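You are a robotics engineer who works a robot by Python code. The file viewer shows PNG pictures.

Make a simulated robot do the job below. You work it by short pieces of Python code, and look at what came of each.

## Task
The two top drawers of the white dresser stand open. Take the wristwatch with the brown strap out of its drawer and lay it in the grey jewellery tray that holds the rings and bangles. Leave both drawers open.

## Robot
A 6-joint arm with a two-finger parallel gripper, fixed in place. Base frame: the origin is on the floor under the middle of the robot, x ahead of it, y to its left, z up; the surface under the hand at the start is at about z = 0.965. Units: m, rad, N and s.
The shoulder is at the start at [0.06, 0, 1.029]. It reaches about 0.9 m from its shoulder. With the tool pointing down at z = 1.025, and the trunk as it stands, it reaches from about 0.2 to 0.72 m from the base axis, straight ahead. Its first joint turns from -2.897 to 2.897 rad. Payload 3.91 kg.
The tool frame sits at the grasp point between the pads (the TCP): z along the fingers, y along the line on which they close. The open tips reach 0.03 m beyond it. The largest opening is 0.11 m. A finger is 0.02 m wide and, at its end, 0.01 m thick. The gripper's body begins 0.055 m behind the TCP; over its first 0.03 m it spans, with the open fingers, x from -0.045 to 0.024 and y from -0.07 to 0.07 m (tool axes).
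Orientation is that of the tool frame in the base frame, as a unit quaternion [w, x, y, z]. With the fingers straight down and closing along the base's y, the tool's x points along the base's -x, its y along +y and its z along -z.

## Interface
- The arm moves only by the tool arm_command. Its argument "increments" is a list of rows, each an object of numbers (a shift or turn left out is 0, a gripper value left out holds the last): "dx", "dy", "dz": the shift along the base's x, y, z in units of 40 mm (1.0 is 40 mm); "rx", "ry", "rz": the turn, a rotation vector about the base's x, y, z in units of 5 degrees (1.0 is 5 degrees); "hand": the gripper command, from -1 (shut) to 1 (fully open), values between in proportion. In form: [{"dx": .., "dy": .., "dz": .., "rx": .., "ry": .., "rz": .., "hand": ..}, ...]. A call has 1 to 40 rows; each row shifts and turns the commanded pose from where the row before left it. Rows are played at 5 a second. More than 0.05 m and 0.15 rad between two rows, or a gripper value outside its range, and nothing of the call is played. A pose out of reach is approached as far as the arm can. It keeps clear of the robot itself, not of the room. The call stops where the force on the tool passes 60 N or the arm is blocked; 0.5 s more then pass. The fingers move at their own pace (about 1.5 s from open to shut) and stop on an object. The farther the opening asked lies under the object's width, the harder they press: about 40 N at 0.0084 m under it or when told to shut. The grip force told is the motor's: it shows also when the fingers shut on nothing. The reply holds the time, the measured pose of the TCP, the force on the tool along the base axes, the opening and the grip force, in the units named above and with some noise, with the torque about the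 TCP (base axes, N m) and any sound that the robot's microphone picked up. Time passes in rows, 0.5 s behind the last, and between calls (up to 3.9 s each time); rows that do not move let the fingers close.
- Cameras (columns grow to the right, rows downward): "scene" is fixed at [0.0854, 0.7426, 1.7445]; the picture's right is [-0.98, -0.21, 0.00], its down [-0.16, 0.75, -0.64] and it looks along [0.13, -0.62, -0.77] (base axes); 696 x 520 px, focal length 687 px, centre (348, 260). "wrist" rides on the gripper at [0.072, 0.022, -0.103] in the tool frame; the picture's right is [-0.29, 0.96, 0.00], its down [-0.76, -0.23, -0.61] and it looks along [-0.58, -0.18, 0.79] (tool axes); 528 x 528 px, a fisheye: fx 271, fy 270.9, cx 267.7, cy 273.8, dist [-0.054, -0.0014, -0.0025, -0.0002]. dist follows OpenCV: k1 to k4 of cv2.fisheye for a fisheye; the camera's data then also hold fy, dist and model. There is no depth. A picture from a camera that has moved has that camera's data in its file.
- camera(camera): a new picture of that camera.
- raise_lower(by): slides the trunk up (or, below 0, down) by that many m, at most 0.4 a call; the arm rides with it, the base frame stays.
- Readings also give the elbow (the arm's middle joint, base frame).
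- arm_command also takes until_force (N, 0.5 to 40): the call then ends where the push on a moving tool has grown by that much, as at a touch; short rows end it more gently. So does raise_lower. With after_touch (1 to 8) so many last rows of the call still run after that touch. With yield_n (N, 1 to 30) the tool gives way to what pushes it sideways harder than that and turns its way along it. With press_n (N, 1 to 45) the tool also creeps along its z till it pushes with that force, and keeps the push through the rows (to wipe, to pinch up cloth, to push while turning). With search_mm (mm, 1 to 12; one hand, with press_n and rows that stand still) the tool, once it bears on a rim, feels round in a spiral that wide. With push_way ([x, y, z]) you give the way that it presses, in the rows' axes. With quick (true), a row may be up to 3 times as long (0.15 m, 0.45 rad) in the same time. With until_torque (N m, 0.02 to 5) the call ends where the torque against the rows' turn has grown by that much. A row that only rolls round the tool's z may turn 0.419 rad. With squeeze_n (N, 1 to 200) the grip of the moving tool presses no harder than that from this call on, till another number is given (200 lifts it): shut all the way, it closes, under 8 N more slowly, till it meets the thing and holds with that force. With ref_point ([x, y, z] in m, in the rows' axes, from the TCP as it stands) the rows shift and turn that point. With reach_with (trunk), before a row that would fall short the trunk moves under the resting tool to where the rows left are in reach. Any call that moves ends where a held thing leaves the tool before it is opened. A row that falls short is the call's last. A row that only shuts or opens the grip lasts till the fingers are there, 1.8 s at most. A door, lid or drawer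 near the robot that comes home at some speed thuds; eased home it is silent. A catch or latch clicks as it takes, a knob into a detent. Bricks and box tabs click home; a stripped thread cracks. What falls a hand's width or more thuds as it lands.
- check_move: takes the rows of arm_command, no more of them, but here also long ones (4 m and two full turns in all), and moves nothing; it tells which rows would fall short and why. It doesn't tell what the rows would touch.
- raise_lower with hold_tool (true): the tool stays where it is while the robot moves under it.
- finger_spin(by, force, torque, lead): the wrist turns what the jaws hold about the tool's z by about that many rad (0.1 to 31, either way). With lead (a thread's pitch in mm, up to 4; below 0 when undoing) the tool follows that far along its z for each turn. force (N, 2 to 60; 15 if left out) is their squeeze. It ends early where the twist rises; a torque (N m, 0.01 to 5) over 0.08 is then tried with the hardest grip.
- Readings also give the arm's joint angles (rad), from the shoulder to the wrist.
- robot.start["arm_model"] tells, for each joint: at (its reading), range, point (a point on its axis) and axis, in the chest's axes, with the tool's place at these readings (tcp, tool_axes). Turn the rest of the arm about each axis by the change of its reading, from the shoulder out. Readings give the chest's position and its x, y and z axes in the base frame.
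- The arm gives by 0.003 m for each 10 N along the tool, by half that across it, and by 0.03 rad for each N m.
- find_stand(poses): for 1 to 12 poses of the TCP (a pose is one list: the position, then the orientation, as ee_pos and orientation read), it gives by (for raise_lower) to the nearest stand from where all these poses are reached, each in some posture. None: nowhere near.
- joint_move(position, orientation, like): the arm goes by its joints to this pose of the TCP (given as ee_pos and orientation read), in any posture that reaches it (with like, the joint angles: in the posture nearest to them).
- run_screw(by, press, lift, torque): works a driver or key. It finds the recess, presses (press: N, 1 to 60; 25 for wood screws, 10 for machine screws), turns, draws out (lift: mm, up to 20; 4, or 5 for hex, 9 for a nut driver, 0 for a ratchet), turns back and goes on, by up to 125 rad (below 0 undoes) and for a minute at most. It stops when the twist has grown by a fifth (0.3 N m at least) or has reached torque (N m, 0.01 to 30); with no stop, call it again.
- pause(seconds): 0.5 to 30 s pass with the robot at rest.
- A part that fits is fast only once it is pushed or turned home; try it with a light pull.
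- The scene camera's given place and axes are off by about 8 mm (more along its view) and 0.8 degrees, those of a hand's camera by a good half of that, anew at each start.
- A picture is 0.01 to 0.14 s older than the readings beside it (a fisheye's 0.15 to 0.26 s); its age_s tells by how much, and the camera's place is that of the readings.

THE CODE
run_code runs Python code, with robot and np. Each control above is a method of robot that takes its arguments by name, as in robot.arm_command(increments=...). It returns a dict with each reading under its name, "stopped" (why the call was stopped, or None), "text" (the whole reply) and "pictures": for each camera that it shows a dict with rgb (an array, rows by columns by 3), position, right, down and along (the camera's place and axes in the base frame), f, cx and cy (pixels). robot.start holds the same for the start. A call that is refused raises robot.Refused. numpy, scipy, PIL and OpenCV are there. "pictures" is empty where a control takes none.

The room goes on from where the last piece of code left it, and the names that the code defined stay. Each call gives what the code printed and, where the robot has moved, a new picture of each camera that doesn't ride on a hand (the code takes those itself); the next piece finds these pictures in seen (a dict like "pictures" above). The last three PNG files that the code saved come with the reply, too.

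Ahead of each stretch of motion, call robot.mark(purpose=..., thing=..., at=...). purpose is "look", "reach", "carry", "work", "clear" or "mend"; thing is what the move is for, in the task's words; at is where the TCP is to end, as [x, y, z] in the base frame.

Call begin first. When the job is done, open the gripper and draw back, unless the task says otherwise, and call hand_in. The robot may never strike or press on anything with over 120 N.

Request:
begin()

```text
The code runs in /workdir/runs/start0.
t: 0.0
ee_pos: [0.3748, 0.1092, 1.1845]
orientation: [0.0, 0.0, 1.0, 0.0]
contact_force: [0.3, -0.1, 0.4]
ft_torque: [0.03, -0.01, 0.01]
gripper_width: 0.1099
finger_force: 0.0
joint angles: [-0.33, 0.072, 0.0, 1.419, 0.0, 1.651, 0.33]
elbow: [0.0562, 0.0001, 1.3923]
trunk travel left (down, up): [-0.469, 0.121]
chest position: [0.0007, -0.0003, 1.0296]
chest axes: [[1.0, 0.0, -0.0002], [0.0, 1.0, -0.0006], [0.0002, 0.0006, 1.0]]
at 0 s; pictures: scene
```

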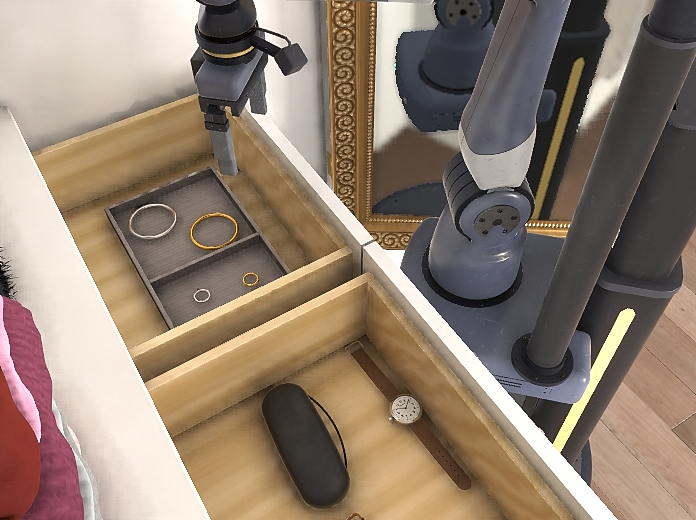

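```python
from PIL import Image
import cv2
print(robot.start.keys())
print(robot.start['arm_model'])
s=robot.start['pictures']['scene']
print({k:v for k,v in s.items() if k!='rgb'})
r=robot.camera(camera='wrist')
w=r['pictures']['wrist']
print({k:v for k,v in w.items() if k!='rgb'})
Image.fromarray(w['rgb']).resize((1056,1056),Image.LANCZOS).save('w0.png')
Image.fromarray(s['rgb']).resize((1392,1040),Image.LANCZOS).save('s0.png')
Image.fromarray(s['rgb']).crop((320,320,500,510)).resize((1080,1140),Image.LANCZOS).save('s0c.png')
w0=w;s0=s
```

```text
dict_keys(['stopped', 'text', 't', 'ee_pos', 'orientation', 'contact_force', 'ft_torque', 'gripper_width', 'finger_force', 'joint angles', 'elbow', 'trunk travel left (down, up)', 'chest position', 'chest axes', 'pictures', 'arm_model'])
{'at': [-0.32917, 0.07138, 0.0, 1.41878, 0.0, 1.65143, 0.32917], 'range': [[-2.86234, 2.86234], [-1.46608, 2.05949], [0.0, 0.0], [0.03491, 2.6529], [-2.86234, 2.86234], [-2.00713, 2.00713], [-3.00197, 3.00197]], 'point': [[0.0598, -0.0005, -0.1655], [0.0598, -0.0006, 0.0002], [0.0671, 0.0018, 0.1091], [0.056, -0.0021, 0.3654], [0.1597, 0.0333, 0.3442], [0.3752, 0.1069, 0.3627], [0.3752, 0.1069, 0.2927]], 'axis': [[0.0002, 0.0006, -1.0], [-0.3232, 0.9463, 0.0005], [0.0, 0.0, 0.0], [-0.3232, 0.9463, 0.0005], [0.9432, 0.3221, 0.0809], [-0.3232, 0.9463, 0.0005], [0.0002, 0.0006, -1.0]], 'slides': [False, False, False, False, False, False, False], 'tcp': [0.3752, 0.107, 0.1577], 'tool_axes': [[-1.0, 0.0, -0.0002], [0.0, 1.0, 0.0006], [0.0002, 0.0006, -1.0]]}
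{'position': array([0.0854, 0.7426, 1.7445]), 'right': array([-0.9778, -0.2094,  0.    ]), 'down': array([-0.1616,  0.7547, -0.6358]), 'along': array([ 0.1331, -0.6217, -0.7719]), 'f': 687.3, 'cx': 348.0, 'cy': 260.0, 'age_s': 0.032}
{'position': array([0.3031, 0.1306, 1.2892]), 'right': array([ 0.2895,  0.9572, -0.0011]), 'down': array([ 0.7597, -0.2291,  0.6086]), 'along': array([ 0.5823, -0.177 , -0.7935]), 'f': 271.0, 'cx': 267.7, 'cy': 273.8, 'fy': 270.9, 'dist': array([-0.054 , -0.0014, -0.0025, -0.0002]), 'model': 'fisheye', 'age_s': 0.248}
at 0 s; pictures: w0.png, s0.png, s0c.png
```

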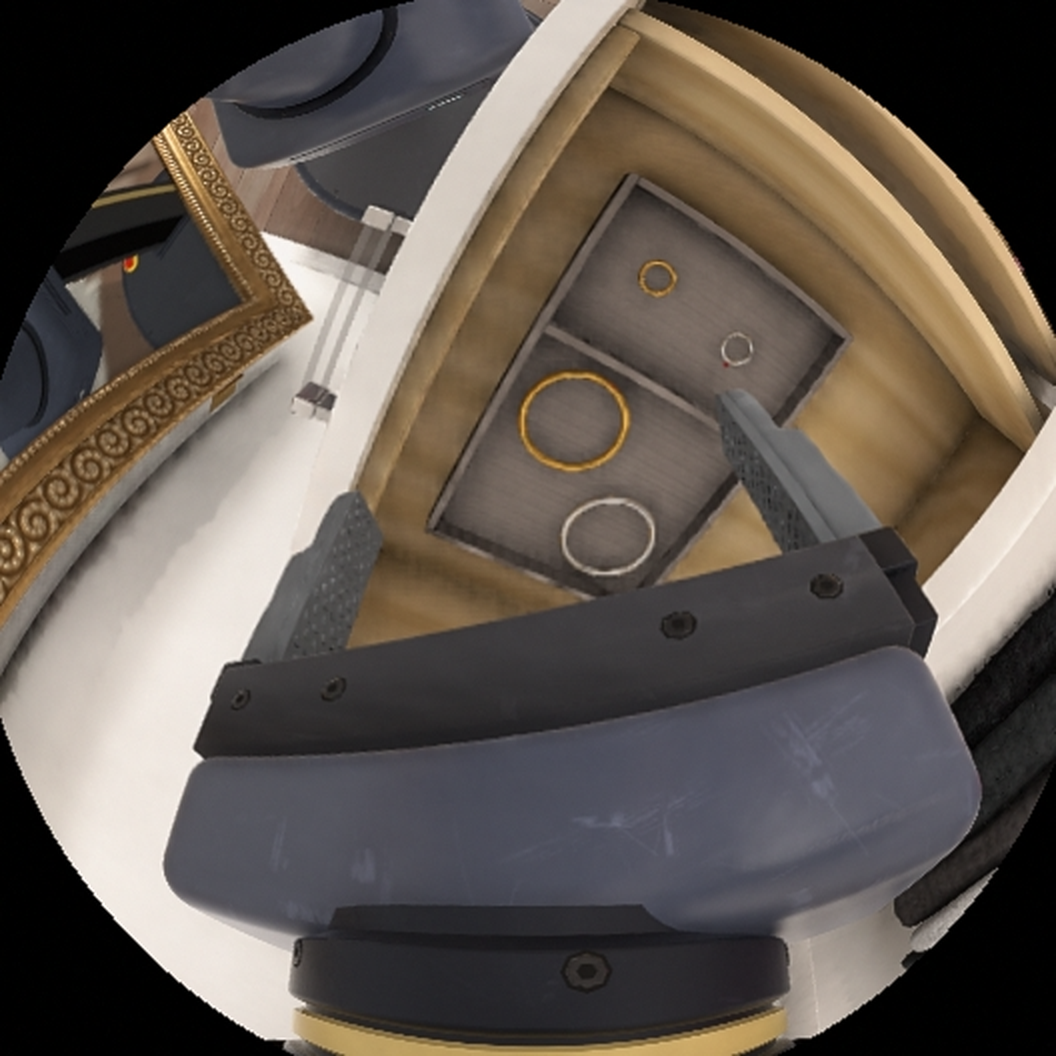

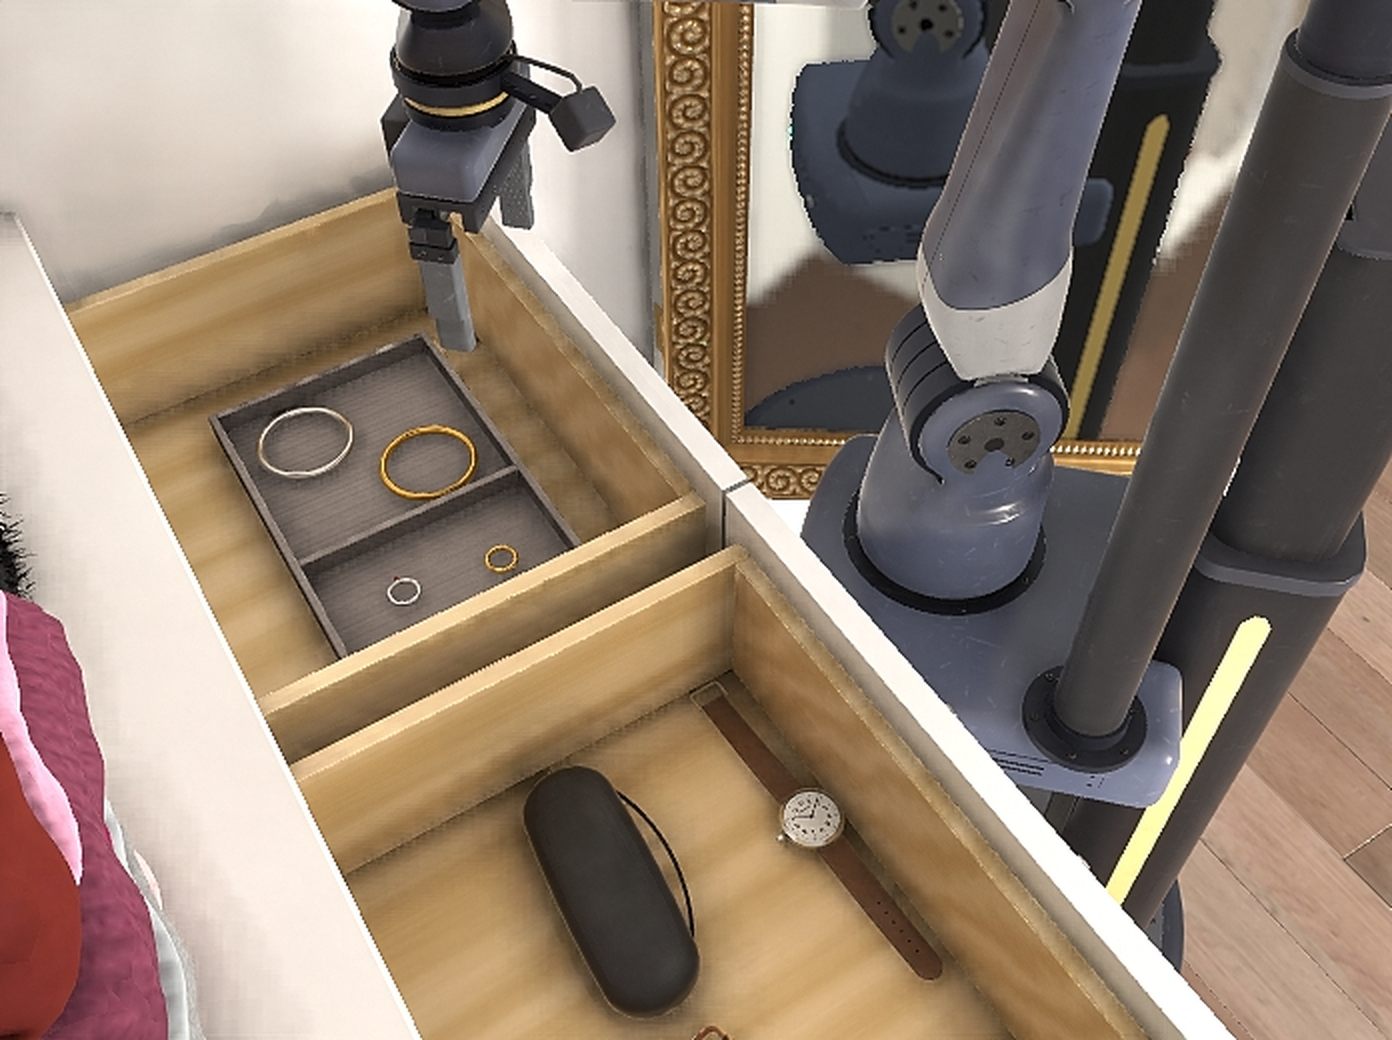

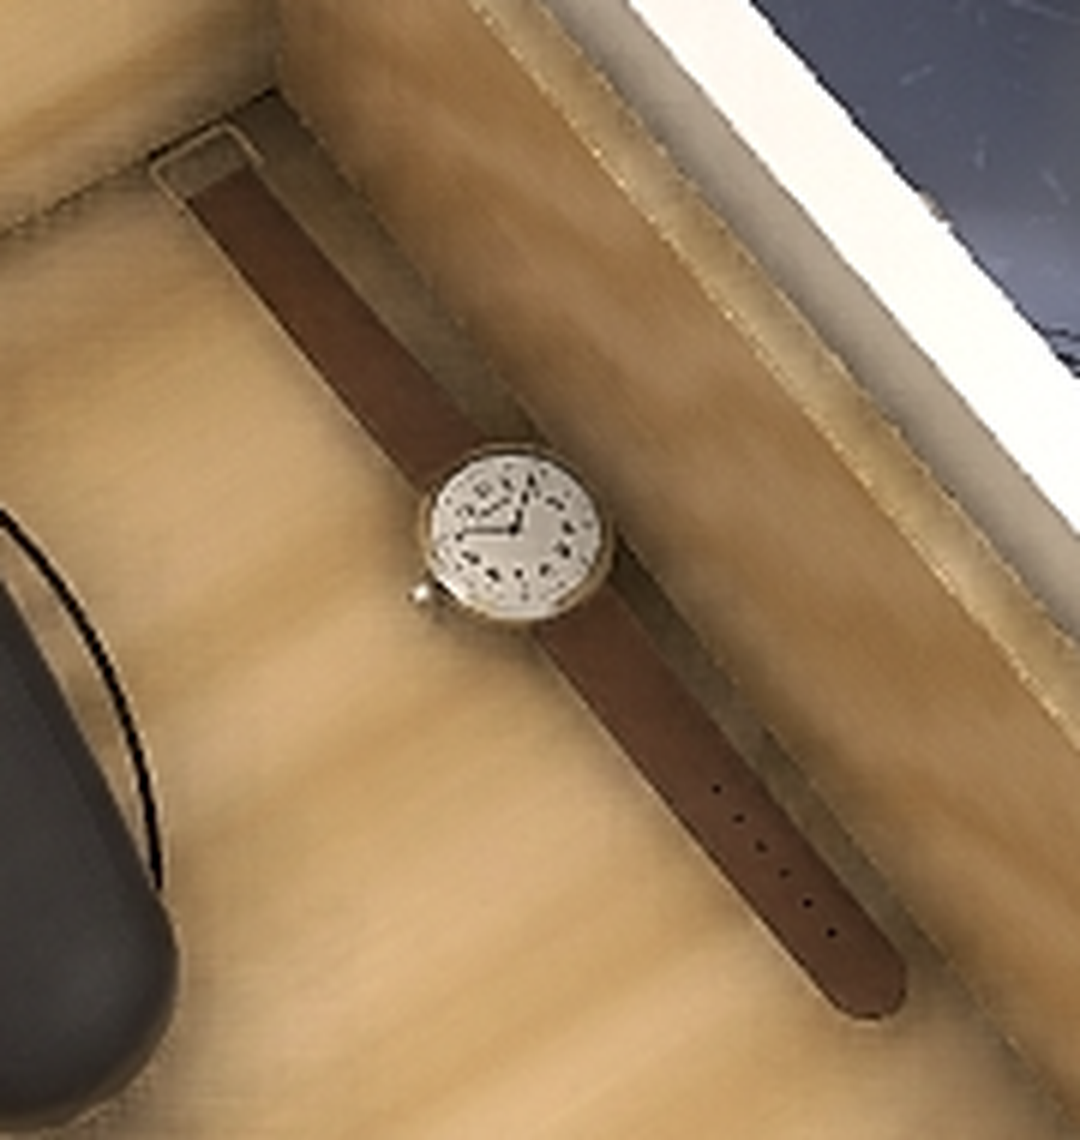

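```python
def ray(c,u,v):
    if c.get('model')=='fisheye':
        K=np.array([[c['f'],0,c['cx']],[0,c['fy'],c['cy']],[0,0,1.]])
        xd=(u-c['cx'])/c['f']; yd=(v-c['cy'])/c['fy']; td=np.hypot(xd,yd); k=c['dist']
        th=td
        for _ in range(30):
            th=td/(1+k[0]*th**2+k[1]*th**4+k[2]*th**6+k[3]*th**8)
        d=np.array([np.sin(th)*xd/td,np.sin(th)*yd/td,np.cos(th)])
    else:
        d=np.array([(u-c['cx'])/c['f'],(v-c['cy'])/c['f'],1.])
    d=d[0]*c['right']+d[1]*c['down']+d[2]*c['along']
    return np.array(c['position']),d/np.linalg.norm(d)
def proj(c,P):
    q=np.array(P)-c['position']; x,y,z=q@c['right'],q@c['down'],q@c['along']
    if c.get('model')=='fisheye':
        r=np.hypot(x,y); th=np.arctan2(r,z); k=c['dist']
        td=th*(1+k[0]*th**2+k[1]*th**4+k[2]*th**6+k[3]*th**8)
        return np.array([c['cx']+c['f']*td*x/r,c['cy']+c['fy']*td*y/r])
    return np.array([c['cx']+c['f']*x/z,c['cy']+c['f']*y/z])
def onz(c,u,v,z):
    o,d=ray(c,u,v); return o+d*(z-o[2])/d[2]
def tri(*obs):
    A=np.zeros((3,3));b=np.zeros(3);R=[]
    for c,u,v in obs:
        o,d=ray(c,u,v);M=np.eye(3)-np.outer(d,d);A+=M;b+=M@o;R.append((o,M))
    P=np.linalg.solve(A,b)
    return P,[round(float(np.linalg.norm(M@(P-o))),4) for o,M in R]
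np.set_printoptions(precision=4,suppress=True)
pts={'goldring':((501,558),(657,278)),'silvring':((404,591),(737,349)),'goldbangle':((429,462),(574,421)),'silvbangle':((306,442),(608,537)),
'tray far front':((421,336),(428,528)),'tray div front':((516,467),(545,328)),
'far drawer near corner top':((698,497),(633,24)),
'white split':((735,486),(633,3))}
for k,(a,b) in pts.items():
    print(k,*tri((s0,a[0]/2-.25,a[1]/2-.25),(w0,b[0]/2-.25,b[1]/2-.25)))
```

```text
goldring [0.3568 0.1834 0.9721] [0.009, 0.009]
silvring [0.4126 0.225  0.9735] [0.0076, 0.0076]
goldbangle [0.4314 0.1136 0.9835] [0.0078, 0.0078]
silvbangle [0.5242 0.1152 0.9863] [0.0052, 0.0052]
tray far front [0.4679 0.0077 1.0074] [0.0053, 0.0053]
tray div front [0.366  0.1123 0.9898] [0.0097, 0.0097]
far drawer near corner top [0.2157 0.188  1.0709] [0.0128, 0.0128]
white split [0.1992 0.1869 1.0801] [0.0205, 0.0205]
at 0 s; pictures: none, as the robot has not moved
```

```python
from scipy.spatial.transform import Rotation as Ro
from PIL import ImageDraw
def Rq(q): return Ro.from_quat([q[1],q[2],q[3],q[0]]).as_matrix()
def crop(c,box,sc,name,pts=(),grid=0,gamma=1):
    a=c['rgb']
    if gamma!=1: a=(255*(a/255.)**gamma).astype(np.uint8)
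    im=Image.fromarray(a).crop(box).resize(((box[2]-box[0])*sc,(box[3]-box[1])*sc),Image.BICUBIC)
    d=ImageDraw.Draw(im)
    for p in pts:
        x=(p[0]+.5-box[0])*sc;y=(p[1]+.5-box[1])*sc
        d.ellipse((x-3,y-3,x+3,y+3),outline=(255,0,0))
    im.save(name)
p0=np.array(robot.start['ee_pos']);R0=Rq(robot.start['orientation'])
tips=[p0+R0@np.array([x,y,0.03]) for x in(-.01,.01) for y in (-.065,-.055,.055,.065)]
crop(s0,(170,0,330,190),6,'a.png',[proj(s0,t) for t in tips]+[proj(s0,w0['position'])])
crop(w0,(100,150,480,380),3,'b.png',[proj(w0,t) for t in tips])
for n,(u,v) in dict(watch=(406,409),buckle=(352,344),tip=(467,488),corner=(366,335),fl=(499,506),case1=(283,384),case2=(330,506)).items():
    print(n,onz(s0,u,v,0.965))
```

```text
watch [0.0987 0.3349 0.965 ]
buckle [0.1842 0.2557 0.965 ]
tip [0.0142 0.4193 0.965 ]
corner [0.1687 0.2378 0.965 ]
fl [-0.0234  0.4325  0.965 ]
case1 [0.2581 0.3331 0.965 ]
case2 [0.1641 0.4727 0.965 ]
at 0 s; pictures: a.png, b.png
```

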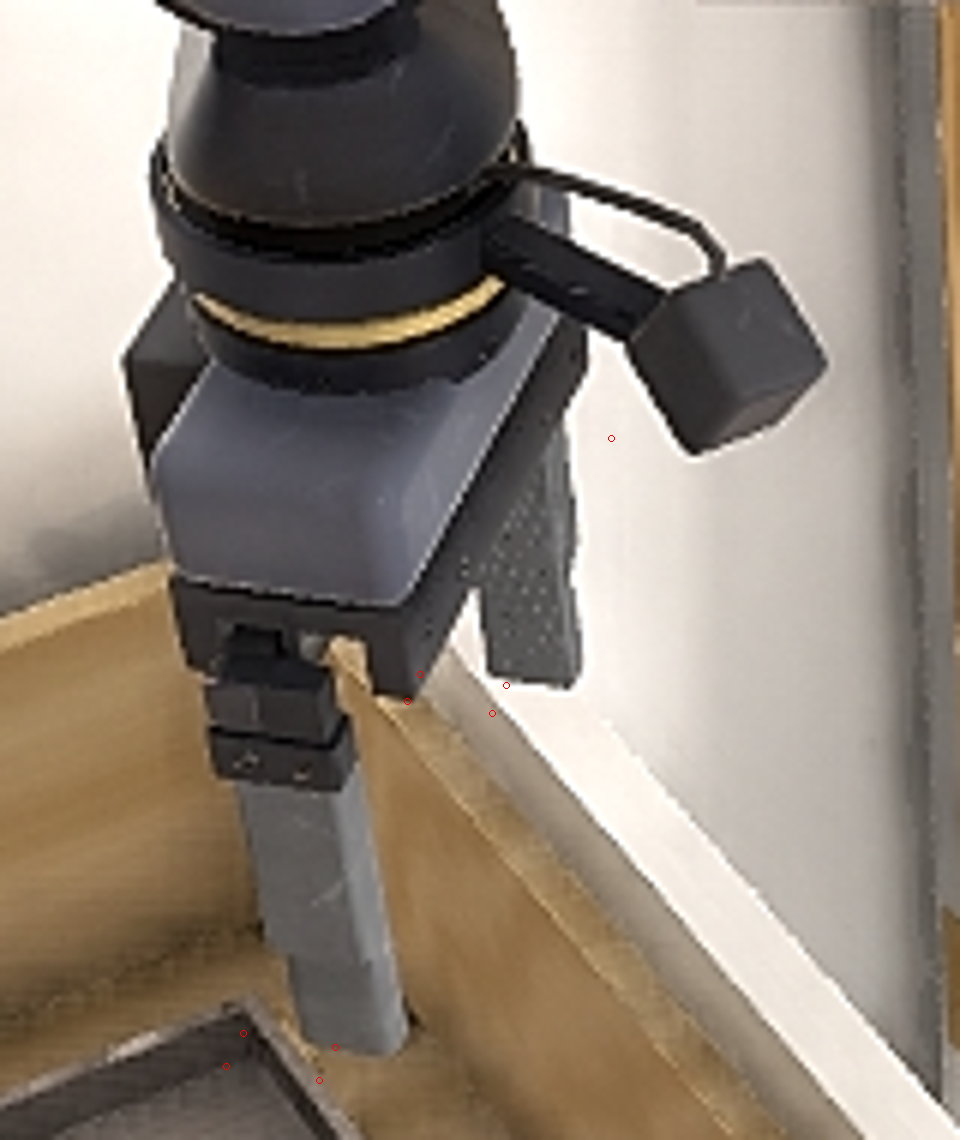

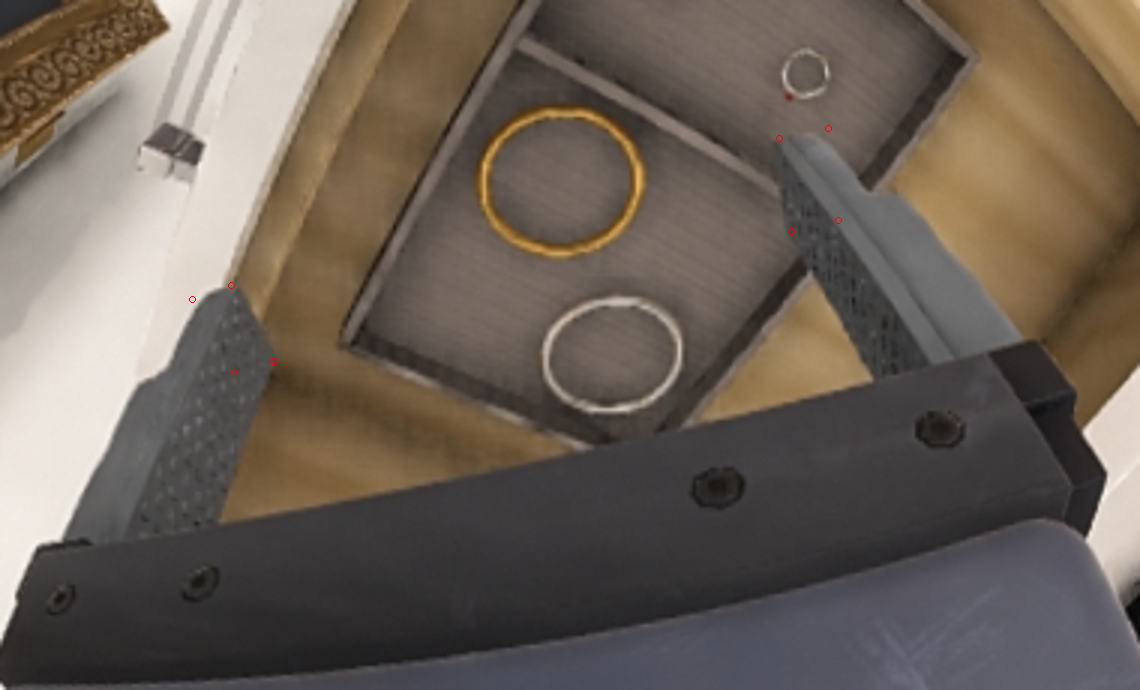

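```python
crop(s0,(90,150,310,340),6,'a.png')
crop(w0,(200,70,440,310),5,'b.png')
crop(s0,(300,210,440,360),8,'c.png')
```

```text
at 0 s; pictures: a.png, b.png, c.png
```

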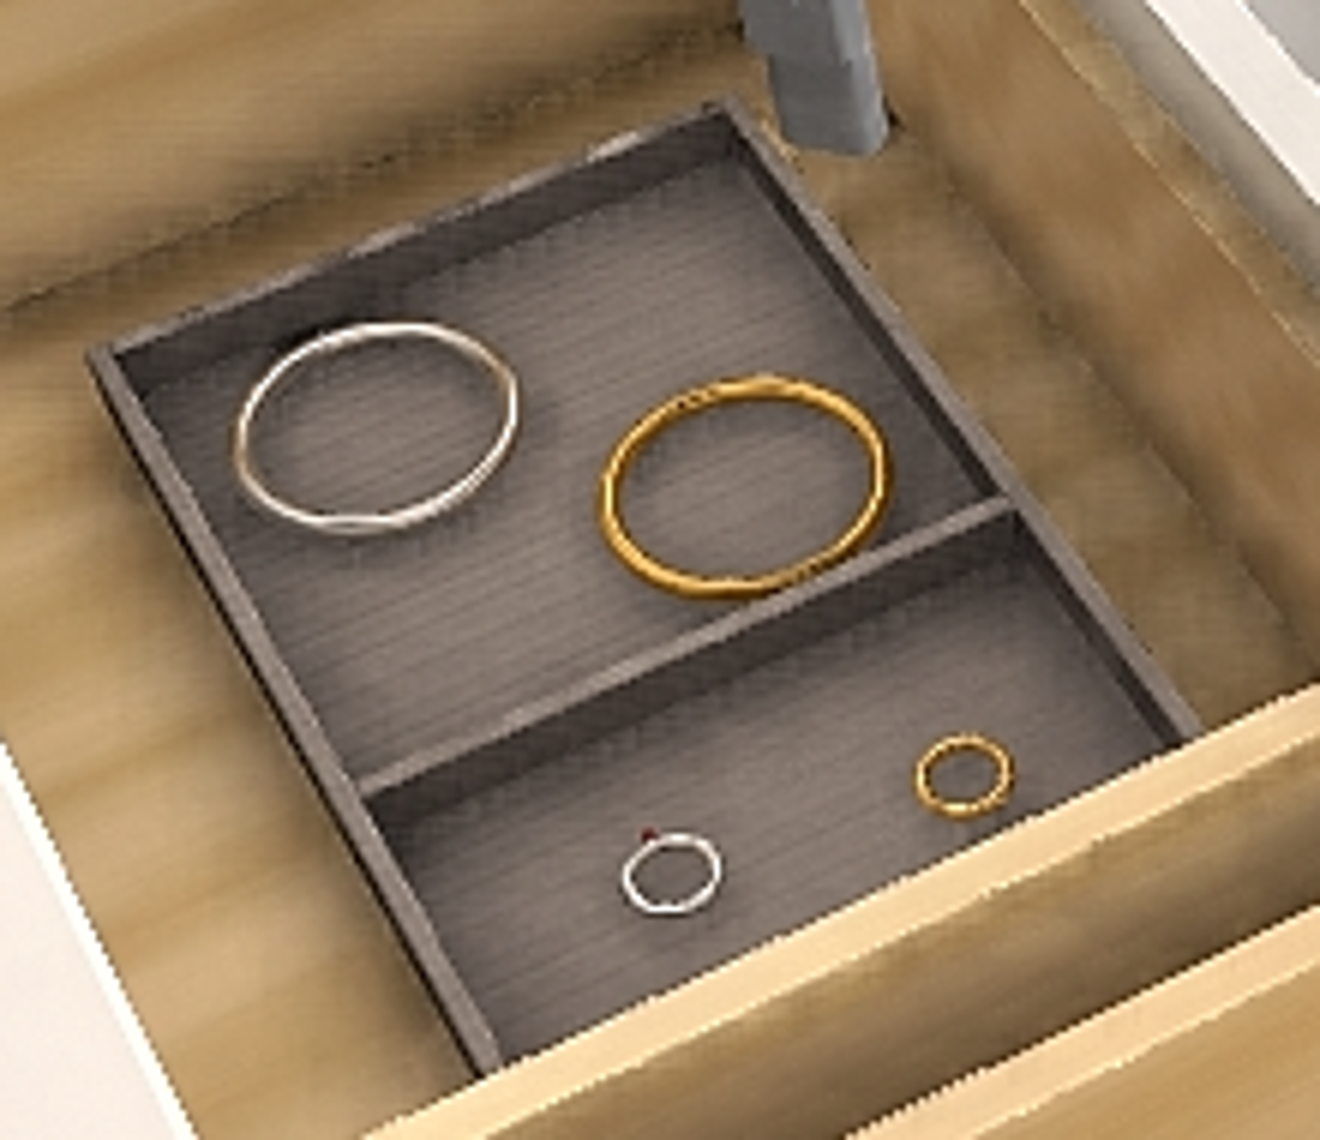

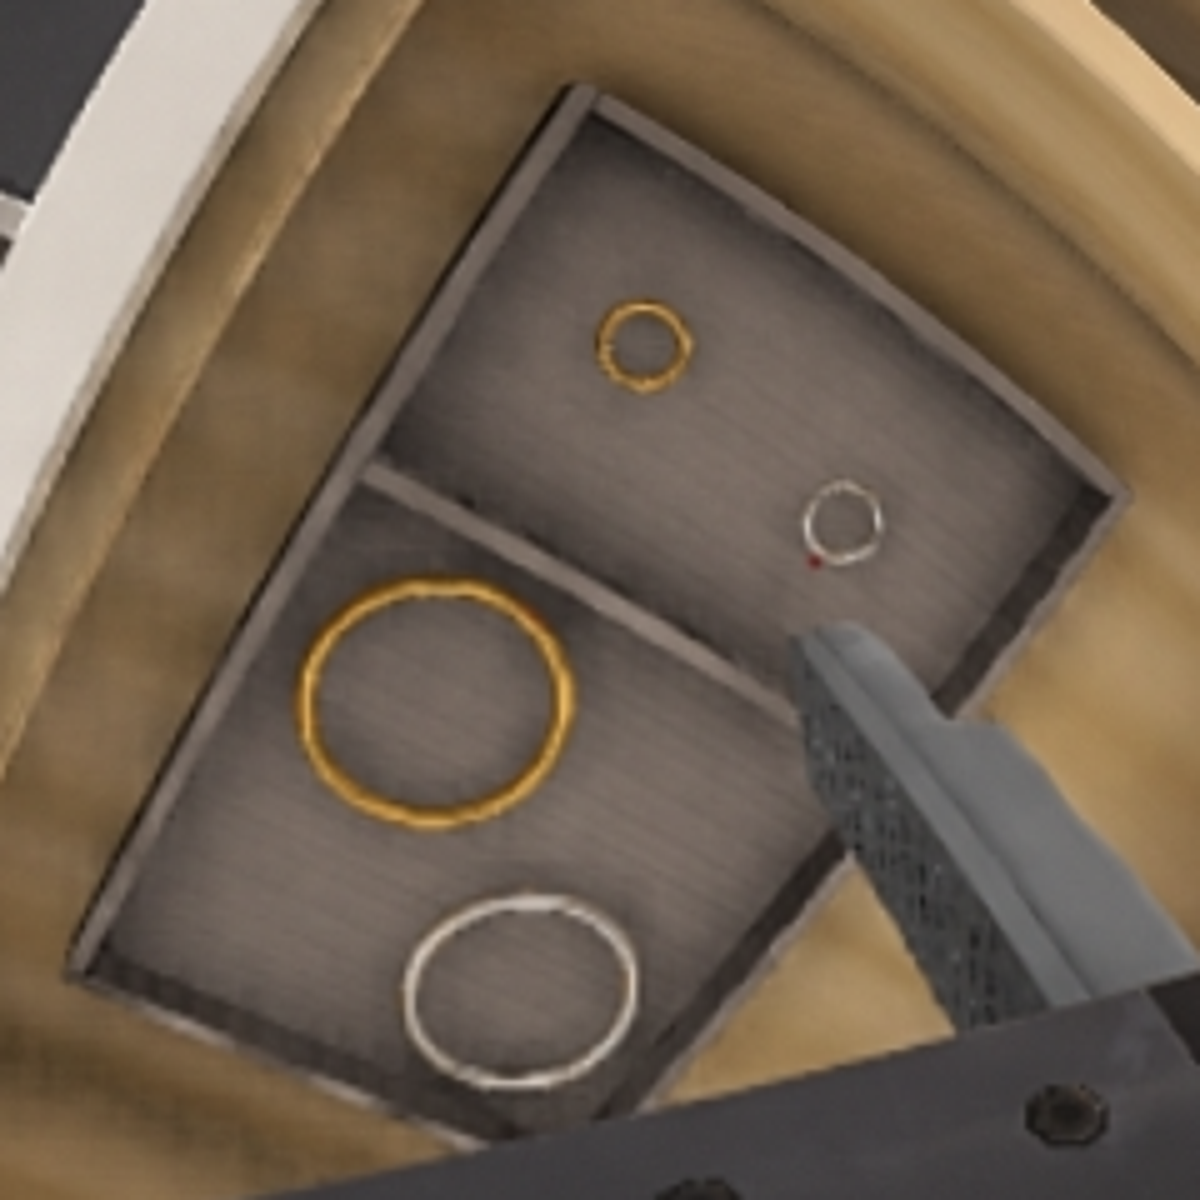

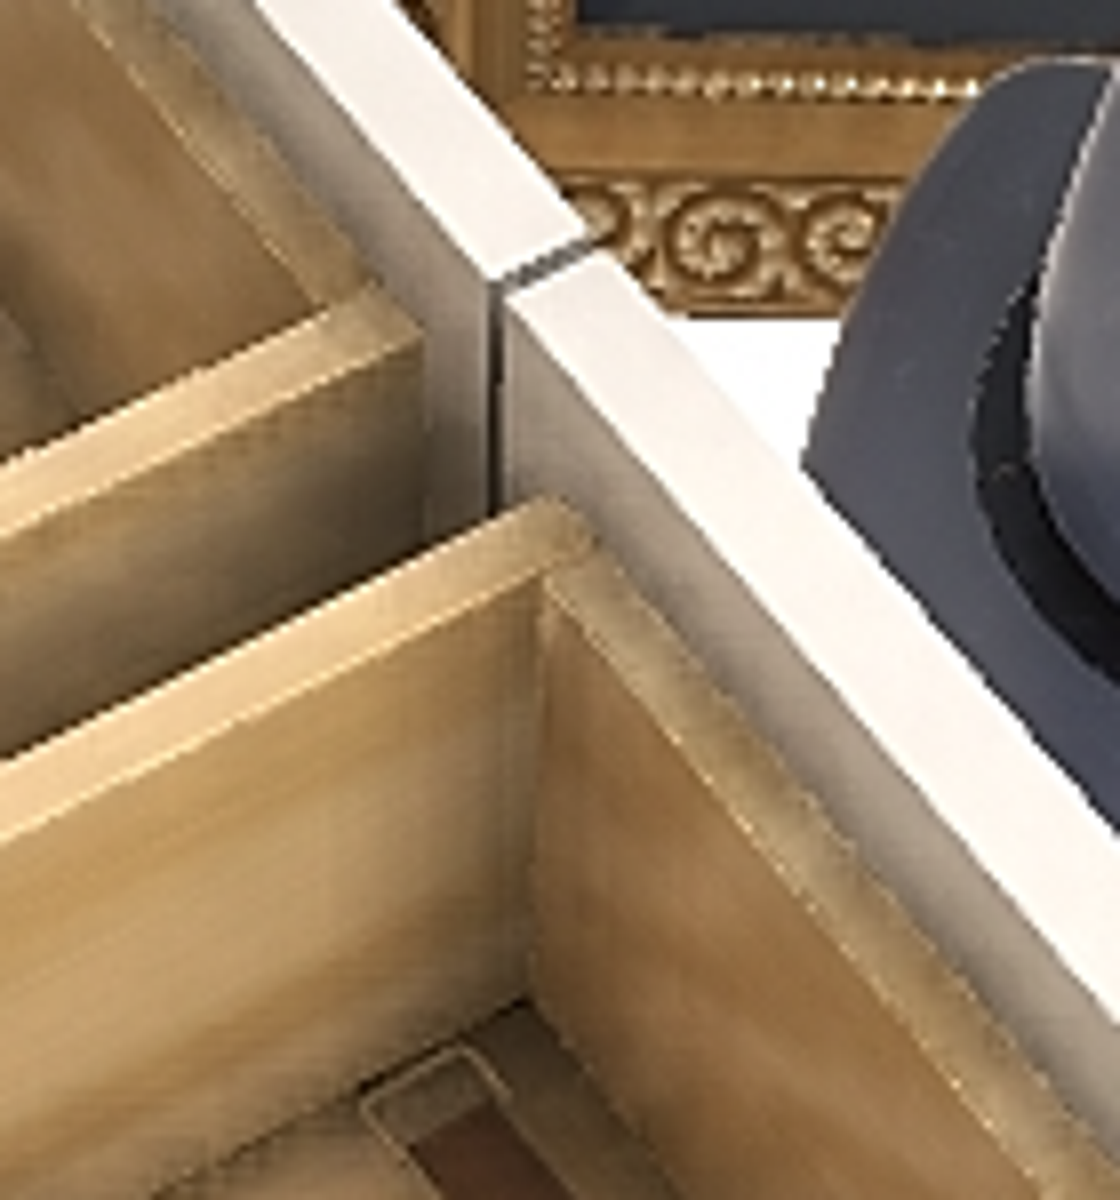

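```python
from scipy.optimize import least_squares
def cp(box,sc,x,y): return (box[0]+x/sc-.5,box[1]+y/sc-.5)
A=lambda x,y:cp((90,150),6,x,y);B=lambda x,y:cp((200,70),5,x,y);C=lambda x,y:cp((300,210),8,x,y)
def adj(c,p):
    c=dict(c);M=np.array([c['right'],c['down'],c['along']]).T
    c['position']=np.array(c['position'])+M@p[:3]
    M=M@Ro.from_rotvec(p[3:6]).as_matrix()
    c['right'],c['down'],c['along']=M.T
    return c
cams={'s':s0,'w0':w0}
feat={'gr':{'s':A(964,776),'w0':B(644,345)},'sr':{'s':A(672,874),'w0':B(843,522)},'ruby':{'s':A(650,833),'w0':B(815,562)},
'gb':{'s':A(745,487),'w0':B(436,702)},'sb':{'s':A(378,428),'w0':B(521,993)},'tc':{'s':A(722,96),'w0':B(66,975)},'td':{'s':A(1008,503),'w0':B(366,470)}}
F=lambda x,y:cp((170,0),6,x,y);G=lambda x,y:cp((100,150),3,x,y)
known=[('s',p0+R0@np.array([-.01,-.055,.03]),F(487,680)),('s',p0+R0@np.array([.01,-.055,.03]),F(574,690)),
('s',p0+R0@np.array([-.01,.063,.03]),F(304,1046)),('s',p0+R0@np.array([.01,.063,.03]),F(396,1059)),
('w0',p0+R0@np.array([.01,-.055,.03]),G(232,285)),('w0',p0+R0@np.array([-.01,-.055,.03]),G(273,360)),('w0',p0+R0@np.array([.01,.055,.03]),G(774,140))]
def bundle(zfix={}):
    names=list(feat)
    X0=np.concatenate([np.zeros(12)]+[tri(*[(cams[k],*uv) for k,uv in feat[n].items()])[0] for n in names])
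    def cam(k,x): return adj(cams[k],x[:6] if k=='s' else x[6:12])
    def res(x):
        cc={k:cam(k,x) for k in cams}
        r=[x[:3]/np.array([.006,.006,.01]),x[3:6]/.01,x[6:9]/.003,x[9:12]/.006]
        for i,n in enumerate(names):
            P=x[12+3*i:15+3*i]
            for k,uv in feat[n].items(): r.append((proj(cc[k],P)-uv)/.6)
            if n in zfix: r.append([(P[2]-zfix[n][0])/zfix[n][1]])
        for k,P,uv in known: r.append((proj(cc[k],P)-uv)/1.5)
        return np.concatenate(r)
    o=least_squares(res,X0)
    print('cost',o.cost,'\n',o.x[:6],o.x[6:12])
    out={}
    for i,n in enumerate(names):
        P=o.x[12+3*i:15+3*i];out[n]=P
        print(n,P,[np.round(proj(cam(k,o.x),P)-uv,1).tolist() for k,uv in feat[n].items()])
    return o.x[:6],o.x[6:12],out
ps,pw,PT=bundle()
S=adj(s0,ps);W0=adj(w0,pw)
for zf in (0.960,0.965):
  print(zf)
  for n,(u,v) in dict(buckle=(352,344),tip=(467,488),corner=C(527,1000),fl=(499,506),case1=(283,384),case2=(330,506)).items():
    print(n,onz(S,u,v,zf))
  c0=onz(S,*C(527,1000),zf)
  for h in (.08,.09,.1,.11,.12): print(h,proj(S,c0+[0,0,h]),C(543,575))
```

```text
cost 5.601395150578897 
 [-0.0061 -0.0032  0.0074 -0.0072 -0.0129 -0.0012] [ 0.0007  0.     -0.002  -0.0021 -0.001  -0.003 ]
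gr [0.3664 0.1869 0.9648] [[-0.2, -0.0], [-0.1, -0.2]]
sr [0.4234 0.2292 0.9652] [[0.2, 0.1], [0.1, 0.2]]
ruby [0.4326 0.2194 0.9659] [[0.1, 0.0], [0.0, 0.1]]
gb [0.4471 0.1126 0.967 ] [[0.0, 0.0], [0.0, 0.0]]
sb [0.5454 0.1133 0.9672] [[-0.1, -0.0], [-0.0, -0.1]]
tc [ 0.4953 -0.0109  0.9769] [[0.5, 0.4], [0.1, 0.5]]
td [0.3776 0.1135 0.9789] [[-0.7, -0.1], [-0.2, -0.5]]
0.96
buckle [0.2016 0.2594 0.96  ]
tip [0.0306 0.4209 0.96  ]
corner [0.1872 0.2409 0.96  ]
fl [-0.0071  0.4338  0.96  ]
case1 [0.2749 0.3366 0.96  ]
case2 [0.1797 0.4749 0.96  ]
0.08 [366.0636 299.7079] (367.375, 281.375)
0.09 [366.1535 294.9983] (367.375, 281.375)
0.1 [366.245  290.2023] (367.375, 281.375)
0.11 [366.3382 285.3174] (367.375, 281.375)
0.12 [366.4332 280.3413] (367.375, 281.375)
0.965
buckle [0.2009 0.2624 0.965 ]
tip [0.031  0.4229 0.965 ]
corner [0.1866 0.2441 0.965 ]
fl [-0.0064  0.4357  0.965 ]
case1 [0.2737 0.3392 0.965 ]
case2 [0.1792 0.4766 0.965 ]
0.08 [366.0682 299.4671] (367.375, 281.375)
0.09 [366.1587 294.7225] (367.375, 281.375)
0.1 [366.251  289.8901] (367.375, 281.375)
0.11 [366.3449 284.9677] (367.375, 281.375)
0.12 [366.4406 279.9526] (367.375, 281.375)
at 0 s; pictures: none, as the robot has not moved
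```

```python
zf=0.959
c0=onz(S,*C(527,1000),zf)
zt=zf+.118
ct=onz(S,*C(543,575),zt); e=onz(S,1122/2,1039/2,zt); e2=onz(S,300/2,783/2,zt)
print(c0,ct,e,e2,np.degrees(np.arctan2(*(e-ct)[[1,0]])),np.degrees(np.arctan2(*(e2-ct)[[1,0]])))
ang=np.arctan2(*(e2-ct)[[1,0]])
ang=np.radians(45.3)
N=np.array([np.cos(ang),np.sin(ang),0]);U=np.array([-np.sin(ang),np.cos(ang),0]);O=np.array([c0[0],c0[1],0])
def D(P): q=np.array(P)-O; return np.array([q@N,q@U,q[2]])
def Wd(n,u,z): return O+n*N+u*U+np.array([0,0,z])
print('wood outer',D(onz(S,*C(597,545),zt)),D(onz(S,*C(555,497),zt)))
for z in (1.09,1.1,1.11,1.12): print(z,D(onz(S,*C(505,297),z)),D(onz(S,*C(600,252),z)))
for z in (1.11,1.13,1.15): print('top edge',z,D(onz(S,8,108,z)),D(onz(S,208,519,z)))
def ortho(c,z,n0,n1,u0,u1,res,name,step=.02):
    ns=np.arange(n0,n1,res);us=np.arange(u1,u0,-res)
    NN,UU=np.meshgrid(ns,us);P=O+NN[...,None]*N+UU[...,None]*U+np.array([0,0,z])
    m=proj(c,P.reshape(-1,3)).astype(np.float32)
    im=cv2.remap(c['rgb'],m[0].reshape(NN.shape),m[1].reshape(NN.shape),cv2.INTER_CUBIC)
    im=Image.fromarray(im);d=ImageDraw.Draw(im,'RGBA')
    for n in np.arange(np.ceil(n0/step)*step,n1,step):
        x=(n-n0)/res;d.line((x,0,x,im.height),fill=(0,255,255,60));d.text((x+2,2),'%d'%round(n*1000),fill=(255,0,0))
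    for u in np.arange(np.ceil(u0/step)*step,u1,step):
        y=(u1-u)/res;d.line((0,y,im.width,y),fill=(0,255,255,60));d.text((2,y+2),'%d'%round(u*1000),fill=(255,0,0))
    im.save(name)
ortho(S,zf+.002,-.04,.2,-.02,.3,.0003,'a.png')
ortho(W0,.979,0,.3,-.42,-.05,.00035,'b.png')
for k,P in PT.items(): print(k,D(P))
```

```text
[0.1873 0.2403 0.959 ] [0.1862 0.24   1.077 ] [-0.0505  0.4794  1.077 ] [0.3855 0.436  1.077 ] 134.67920372217887 44.51085126324766
wood outer [-0.0111  0.0004  1.077 ] [-0.0109 -0.0108  1.077 ]
1.09 [-0.0205 -0.0394  1.09  ] [-0.0379 -0.039   1.09  ]
1.1 [-0.0157 -0.0324  1.1   ] [-0.0329 -0.032   1.1   ]
1.11 [-0.011  -0.0254  1.11  ] [-0.0279 -0.025   1.11  ]
1.12 [-0.0063 -0.0184  1.12  ] [-0.023 -0.018  1.12 ]
top edge 1.11 [ 0.2747 -0.5262  1.11  ] [0.2846 0.1676 1.11  ]
top edge 1.13 [ 0.275  -0.4963  1.13  ] [0.2846 0.1755 1.13  ]
top edge 1.15 [ 0.2754 -0.4664  1.15  ] [0.2847 0.1834 1.15  ]
gr [ 0.088  -0.1649  0.9648]
sr [ 0.1582 -0.1756  0.9652]
ruby [ 0.1577 -0.189   0.9659]
gb [ 0.092  -0.2745  0.967 ]
sb [ 0.1616 -0.3439  0.9672]
tc [ 0.038  -0.3956  0.9769]
td [ 0.0437 -0.2244  0.9789]
at 0 s; pictures: a.png, b.png
```

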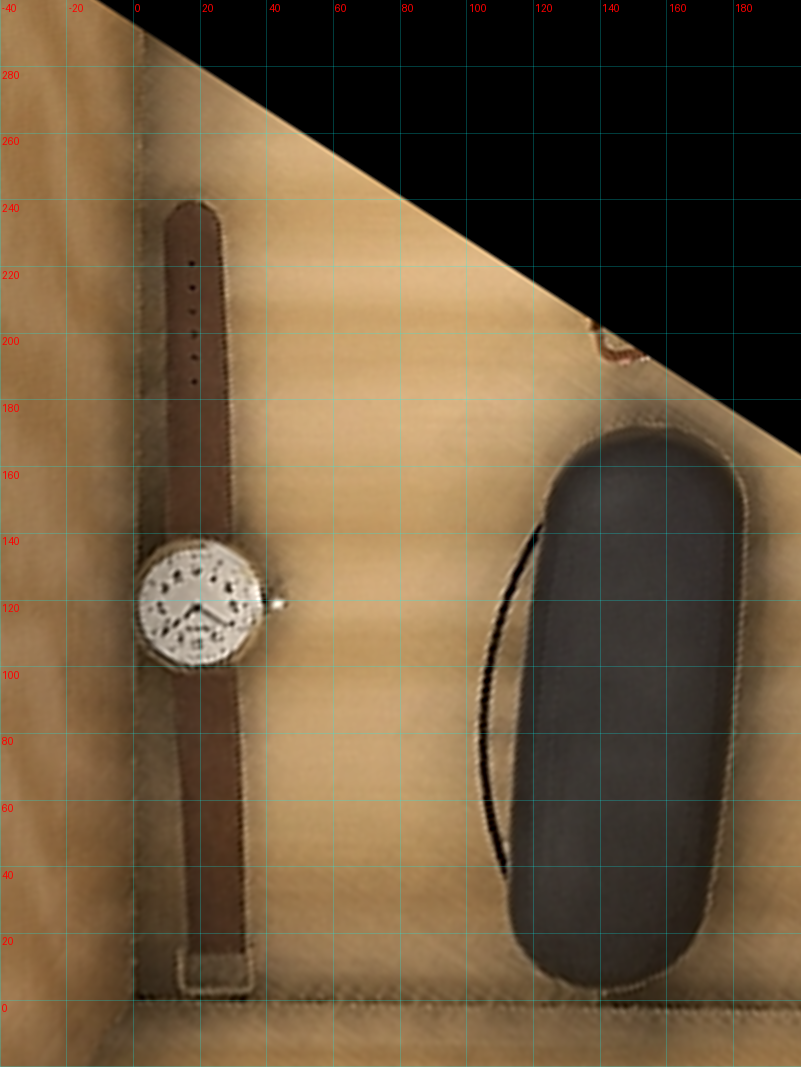

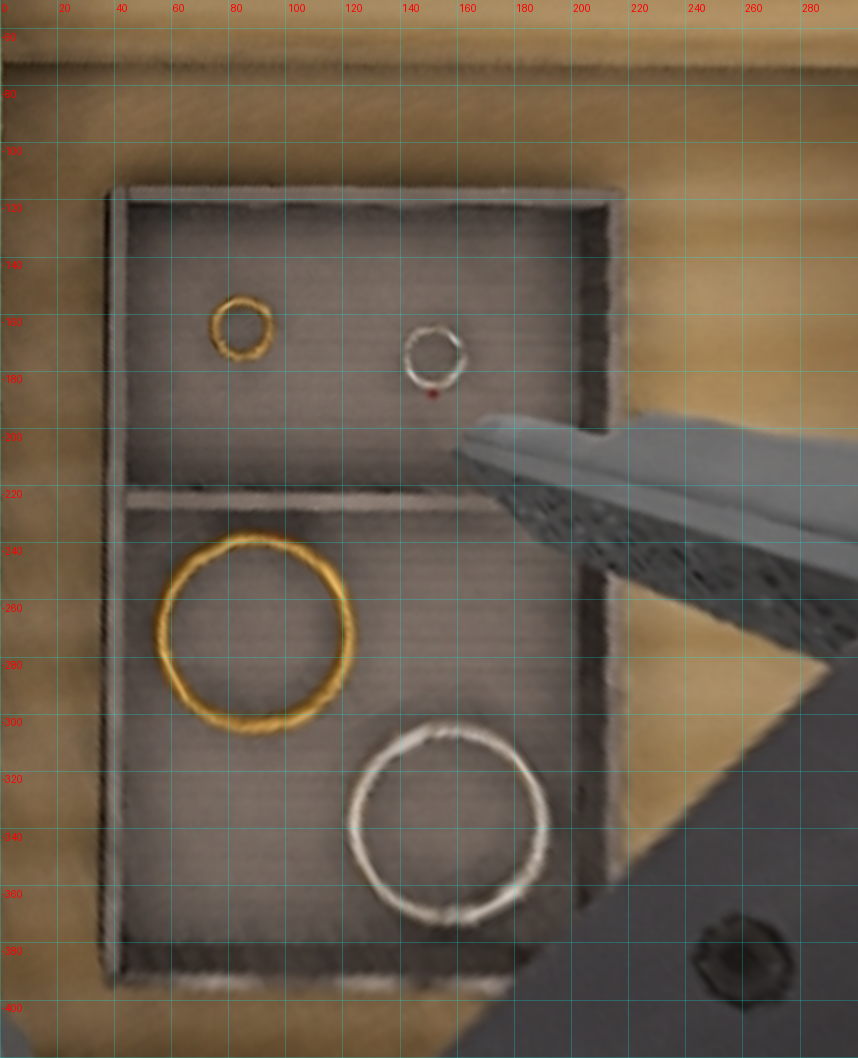

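```python
Z=np.array([0,0,1.])
def Rtool(th,yaw=0):
    th=np.radians(th);z=-np.sin(th)*N-np.cos(th)*Z;M=np.array([np.cross(U,z),U,z]).T
    return Ro.from_rotvec(Z*np.radians(yaw)).as_matrix()@M
def qof(R):
    q=Ro.from_matrix(R).as_quat();return [q[3],q[0],q[1],q[2]]
hand=lambda w:float(np.clip(2*w/.11-1,-1,1))
def rows_from(p,R,poses,hands=None):
    rows=[]
    for i,(p1,R1) in enumerate(poses):
        d=(p1-p)/.04;r=np.degrees(Ro.from_matrix(R1@R.T).as_rotvec())/5
        row=dict(zip(['dx','dy','dz','rx','ry','rz'],map(float,[*d,*r])))
        if hands is not None: row['hand']=float(hands[i])
        rows.append(row);p,R=p1,R1
    return rows
def bez(P,t):
    P=[np.array(p) for p in P]
    while len(P)>1: P=[a+(b-a)*t for a,b in zip(P,P[1:])]
    return P[0]
def slerp(Ra,Rb,t): return Ro.from_rotvec(Ro.from_matrix(Rb@Ra.T).as_rotvec()*t).as_matrix()@Ra
ease=lambda t:t*t*(3-2*t)
Rg=Rtool(30);LC=np.array([-.01,0,.03])
pg=Wd(.023,.123,zf+.004)-Rg@LC
ppre=Wd(.05,.123,zf+.10)-Rg@LC
n=18
ts=[ease((i+1)/n) for i in range(n)]
ctrl=[p0,Wd(.09,-.05,1.19),Wd(.10,.123,1.20),ppre]
poses=[(bez(ctrl,t),slerp(R0,Rg,min(1,t*1.1))) for t in ts]
hs=[1+(hand(.056)-1)*min(1,(i+1)/10) for i in range(n)]
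rows=rows_from(p0,R0,poses,hs)
# rough body points
cr,cd,ca=np.array([-0.29,0.96,0]),np.array([-0.76,-0.23,-0.61]),np.array([-0.58,-0.18,0.79])
cube=[np.array([.072,.022,-.103])+a*cr+b*cd+c*ca for a in(-.014,.014) for b in(-.014,.014) for c in (0,-.03)]
def body(w):
    return np.array(cube+[[x,y,z] for x in(-.045,.024) for y in np.linspace(-.075,.075,15) for z in(-.055,-.085,-.11)]+[[x,s*(w/2+y),z] for x in(-.01,.01) for s in(-1,1) for y,z in((0,.03),(.01,.03),(.018,0),(.02,-.04))])
boxes={'white':((-.029,-.011),(-.6,.6),(.9,1.111)),'wood':((-.011,.001),(-.6,.6),(.9,1.078)),'sides':((0,.4),(-.075,0),(.9,1.078)),'top':((.275,.8),(-.6,.6),(.9,1.16)),'case':((.112,.2),(0,.19),(.9,1.0))}
def clear(p,R,w):
    Q=np.array([D(p+R@b) for b in body(w)]);o={}
    for k,b in boxes.items():
        b=np.array(b);o[k]=round(float(np.linalg.norm(np.maximum(0,np.maximum(b[:,0]-Q,Q-b[:,1])),axis=1).min()),3)
    return o
for (p,R),h in list(zip(poses,hs))[::2]: print(D(p),clear(p,R,(h+1)*.055))
print(clear(ppre,Rg,.056),clear((ppre+pg)/2,Rg,.056),clear(pg,Rg,.056))
print(robot.check_move(increments=rows+rows_from(ppre,Rg,[(pg,Rg)]))['text'])
crop(s0,(170,0,330,190),6,'a.png',[proj(S,t) for t in tips]+[proj(S,p0+R0@c) for c in cube])
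```

```text
[ 0.04   -0.2208  1.1846] {'white': 0.044, 'wood': 0.077, 'sides': 0.122, 'top': 0.17, 'case': 0.232}
[ 0.0494 -0.1866  1.1857] {'white': 0.048, 'wood': 0.079, 'sides': 0.099, 'top': 0.16, 'case': 0.21}
[ 0.0632 -0.1276  1.1873] {'white': 0.059, 'wood': 0.085, 'sides': 0.078, 'top': 0.146, 'case': 0.178}
[ 0.076  -0.0559  1.1868] {'white': 0.072, 'wood': 0.092, 'sides': 0.075, 'top': 0.133, 'case': 0.155}
[0.0831 0.0146 1.1806] {'white': 0.078, 'wood': 0.094, 'sides': 0.073, 'top': 0.124, 'case': 0.148}
[0.0826 0.0709 1.165 ] {'white': 0.073, 'wood': 0.084, 'sides': 0.066, 'top': 0.121, 'case': 0.134}
[0.0754 0.1057 1.1403] {'white': 0.061, 'wood': 0.064, 'sides': 0.075, 'top': 0.118, 'case': 0.115}
[0.0652 0.1202 1.1125] {'white': 0.053, 'wood': 0.043, 'sides': 0.075, 'top': 0.119, 'case': 0.097}
[0.0575 0.123  1.0929] {'white': 0.045, 'wood': 0.033, 'sides': 0.062, 'top': 0.124, 'case': 0.087}
{'white': 0.044, 'wood': 0.032, 'sides': 0.061, 'top': 0.125, 'case': 0.086} {'white': 0.03, 'wood': 0.018, 'sides': 0.048, 'top': 0.138, 'case': 0.067} {'white': 0.015, 'wood': 0.005, 'sides': 0.048, 'top': 0.152, 'case': 0.025}
every row is in reach
at 0 s; pictures: scene, a.png
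```

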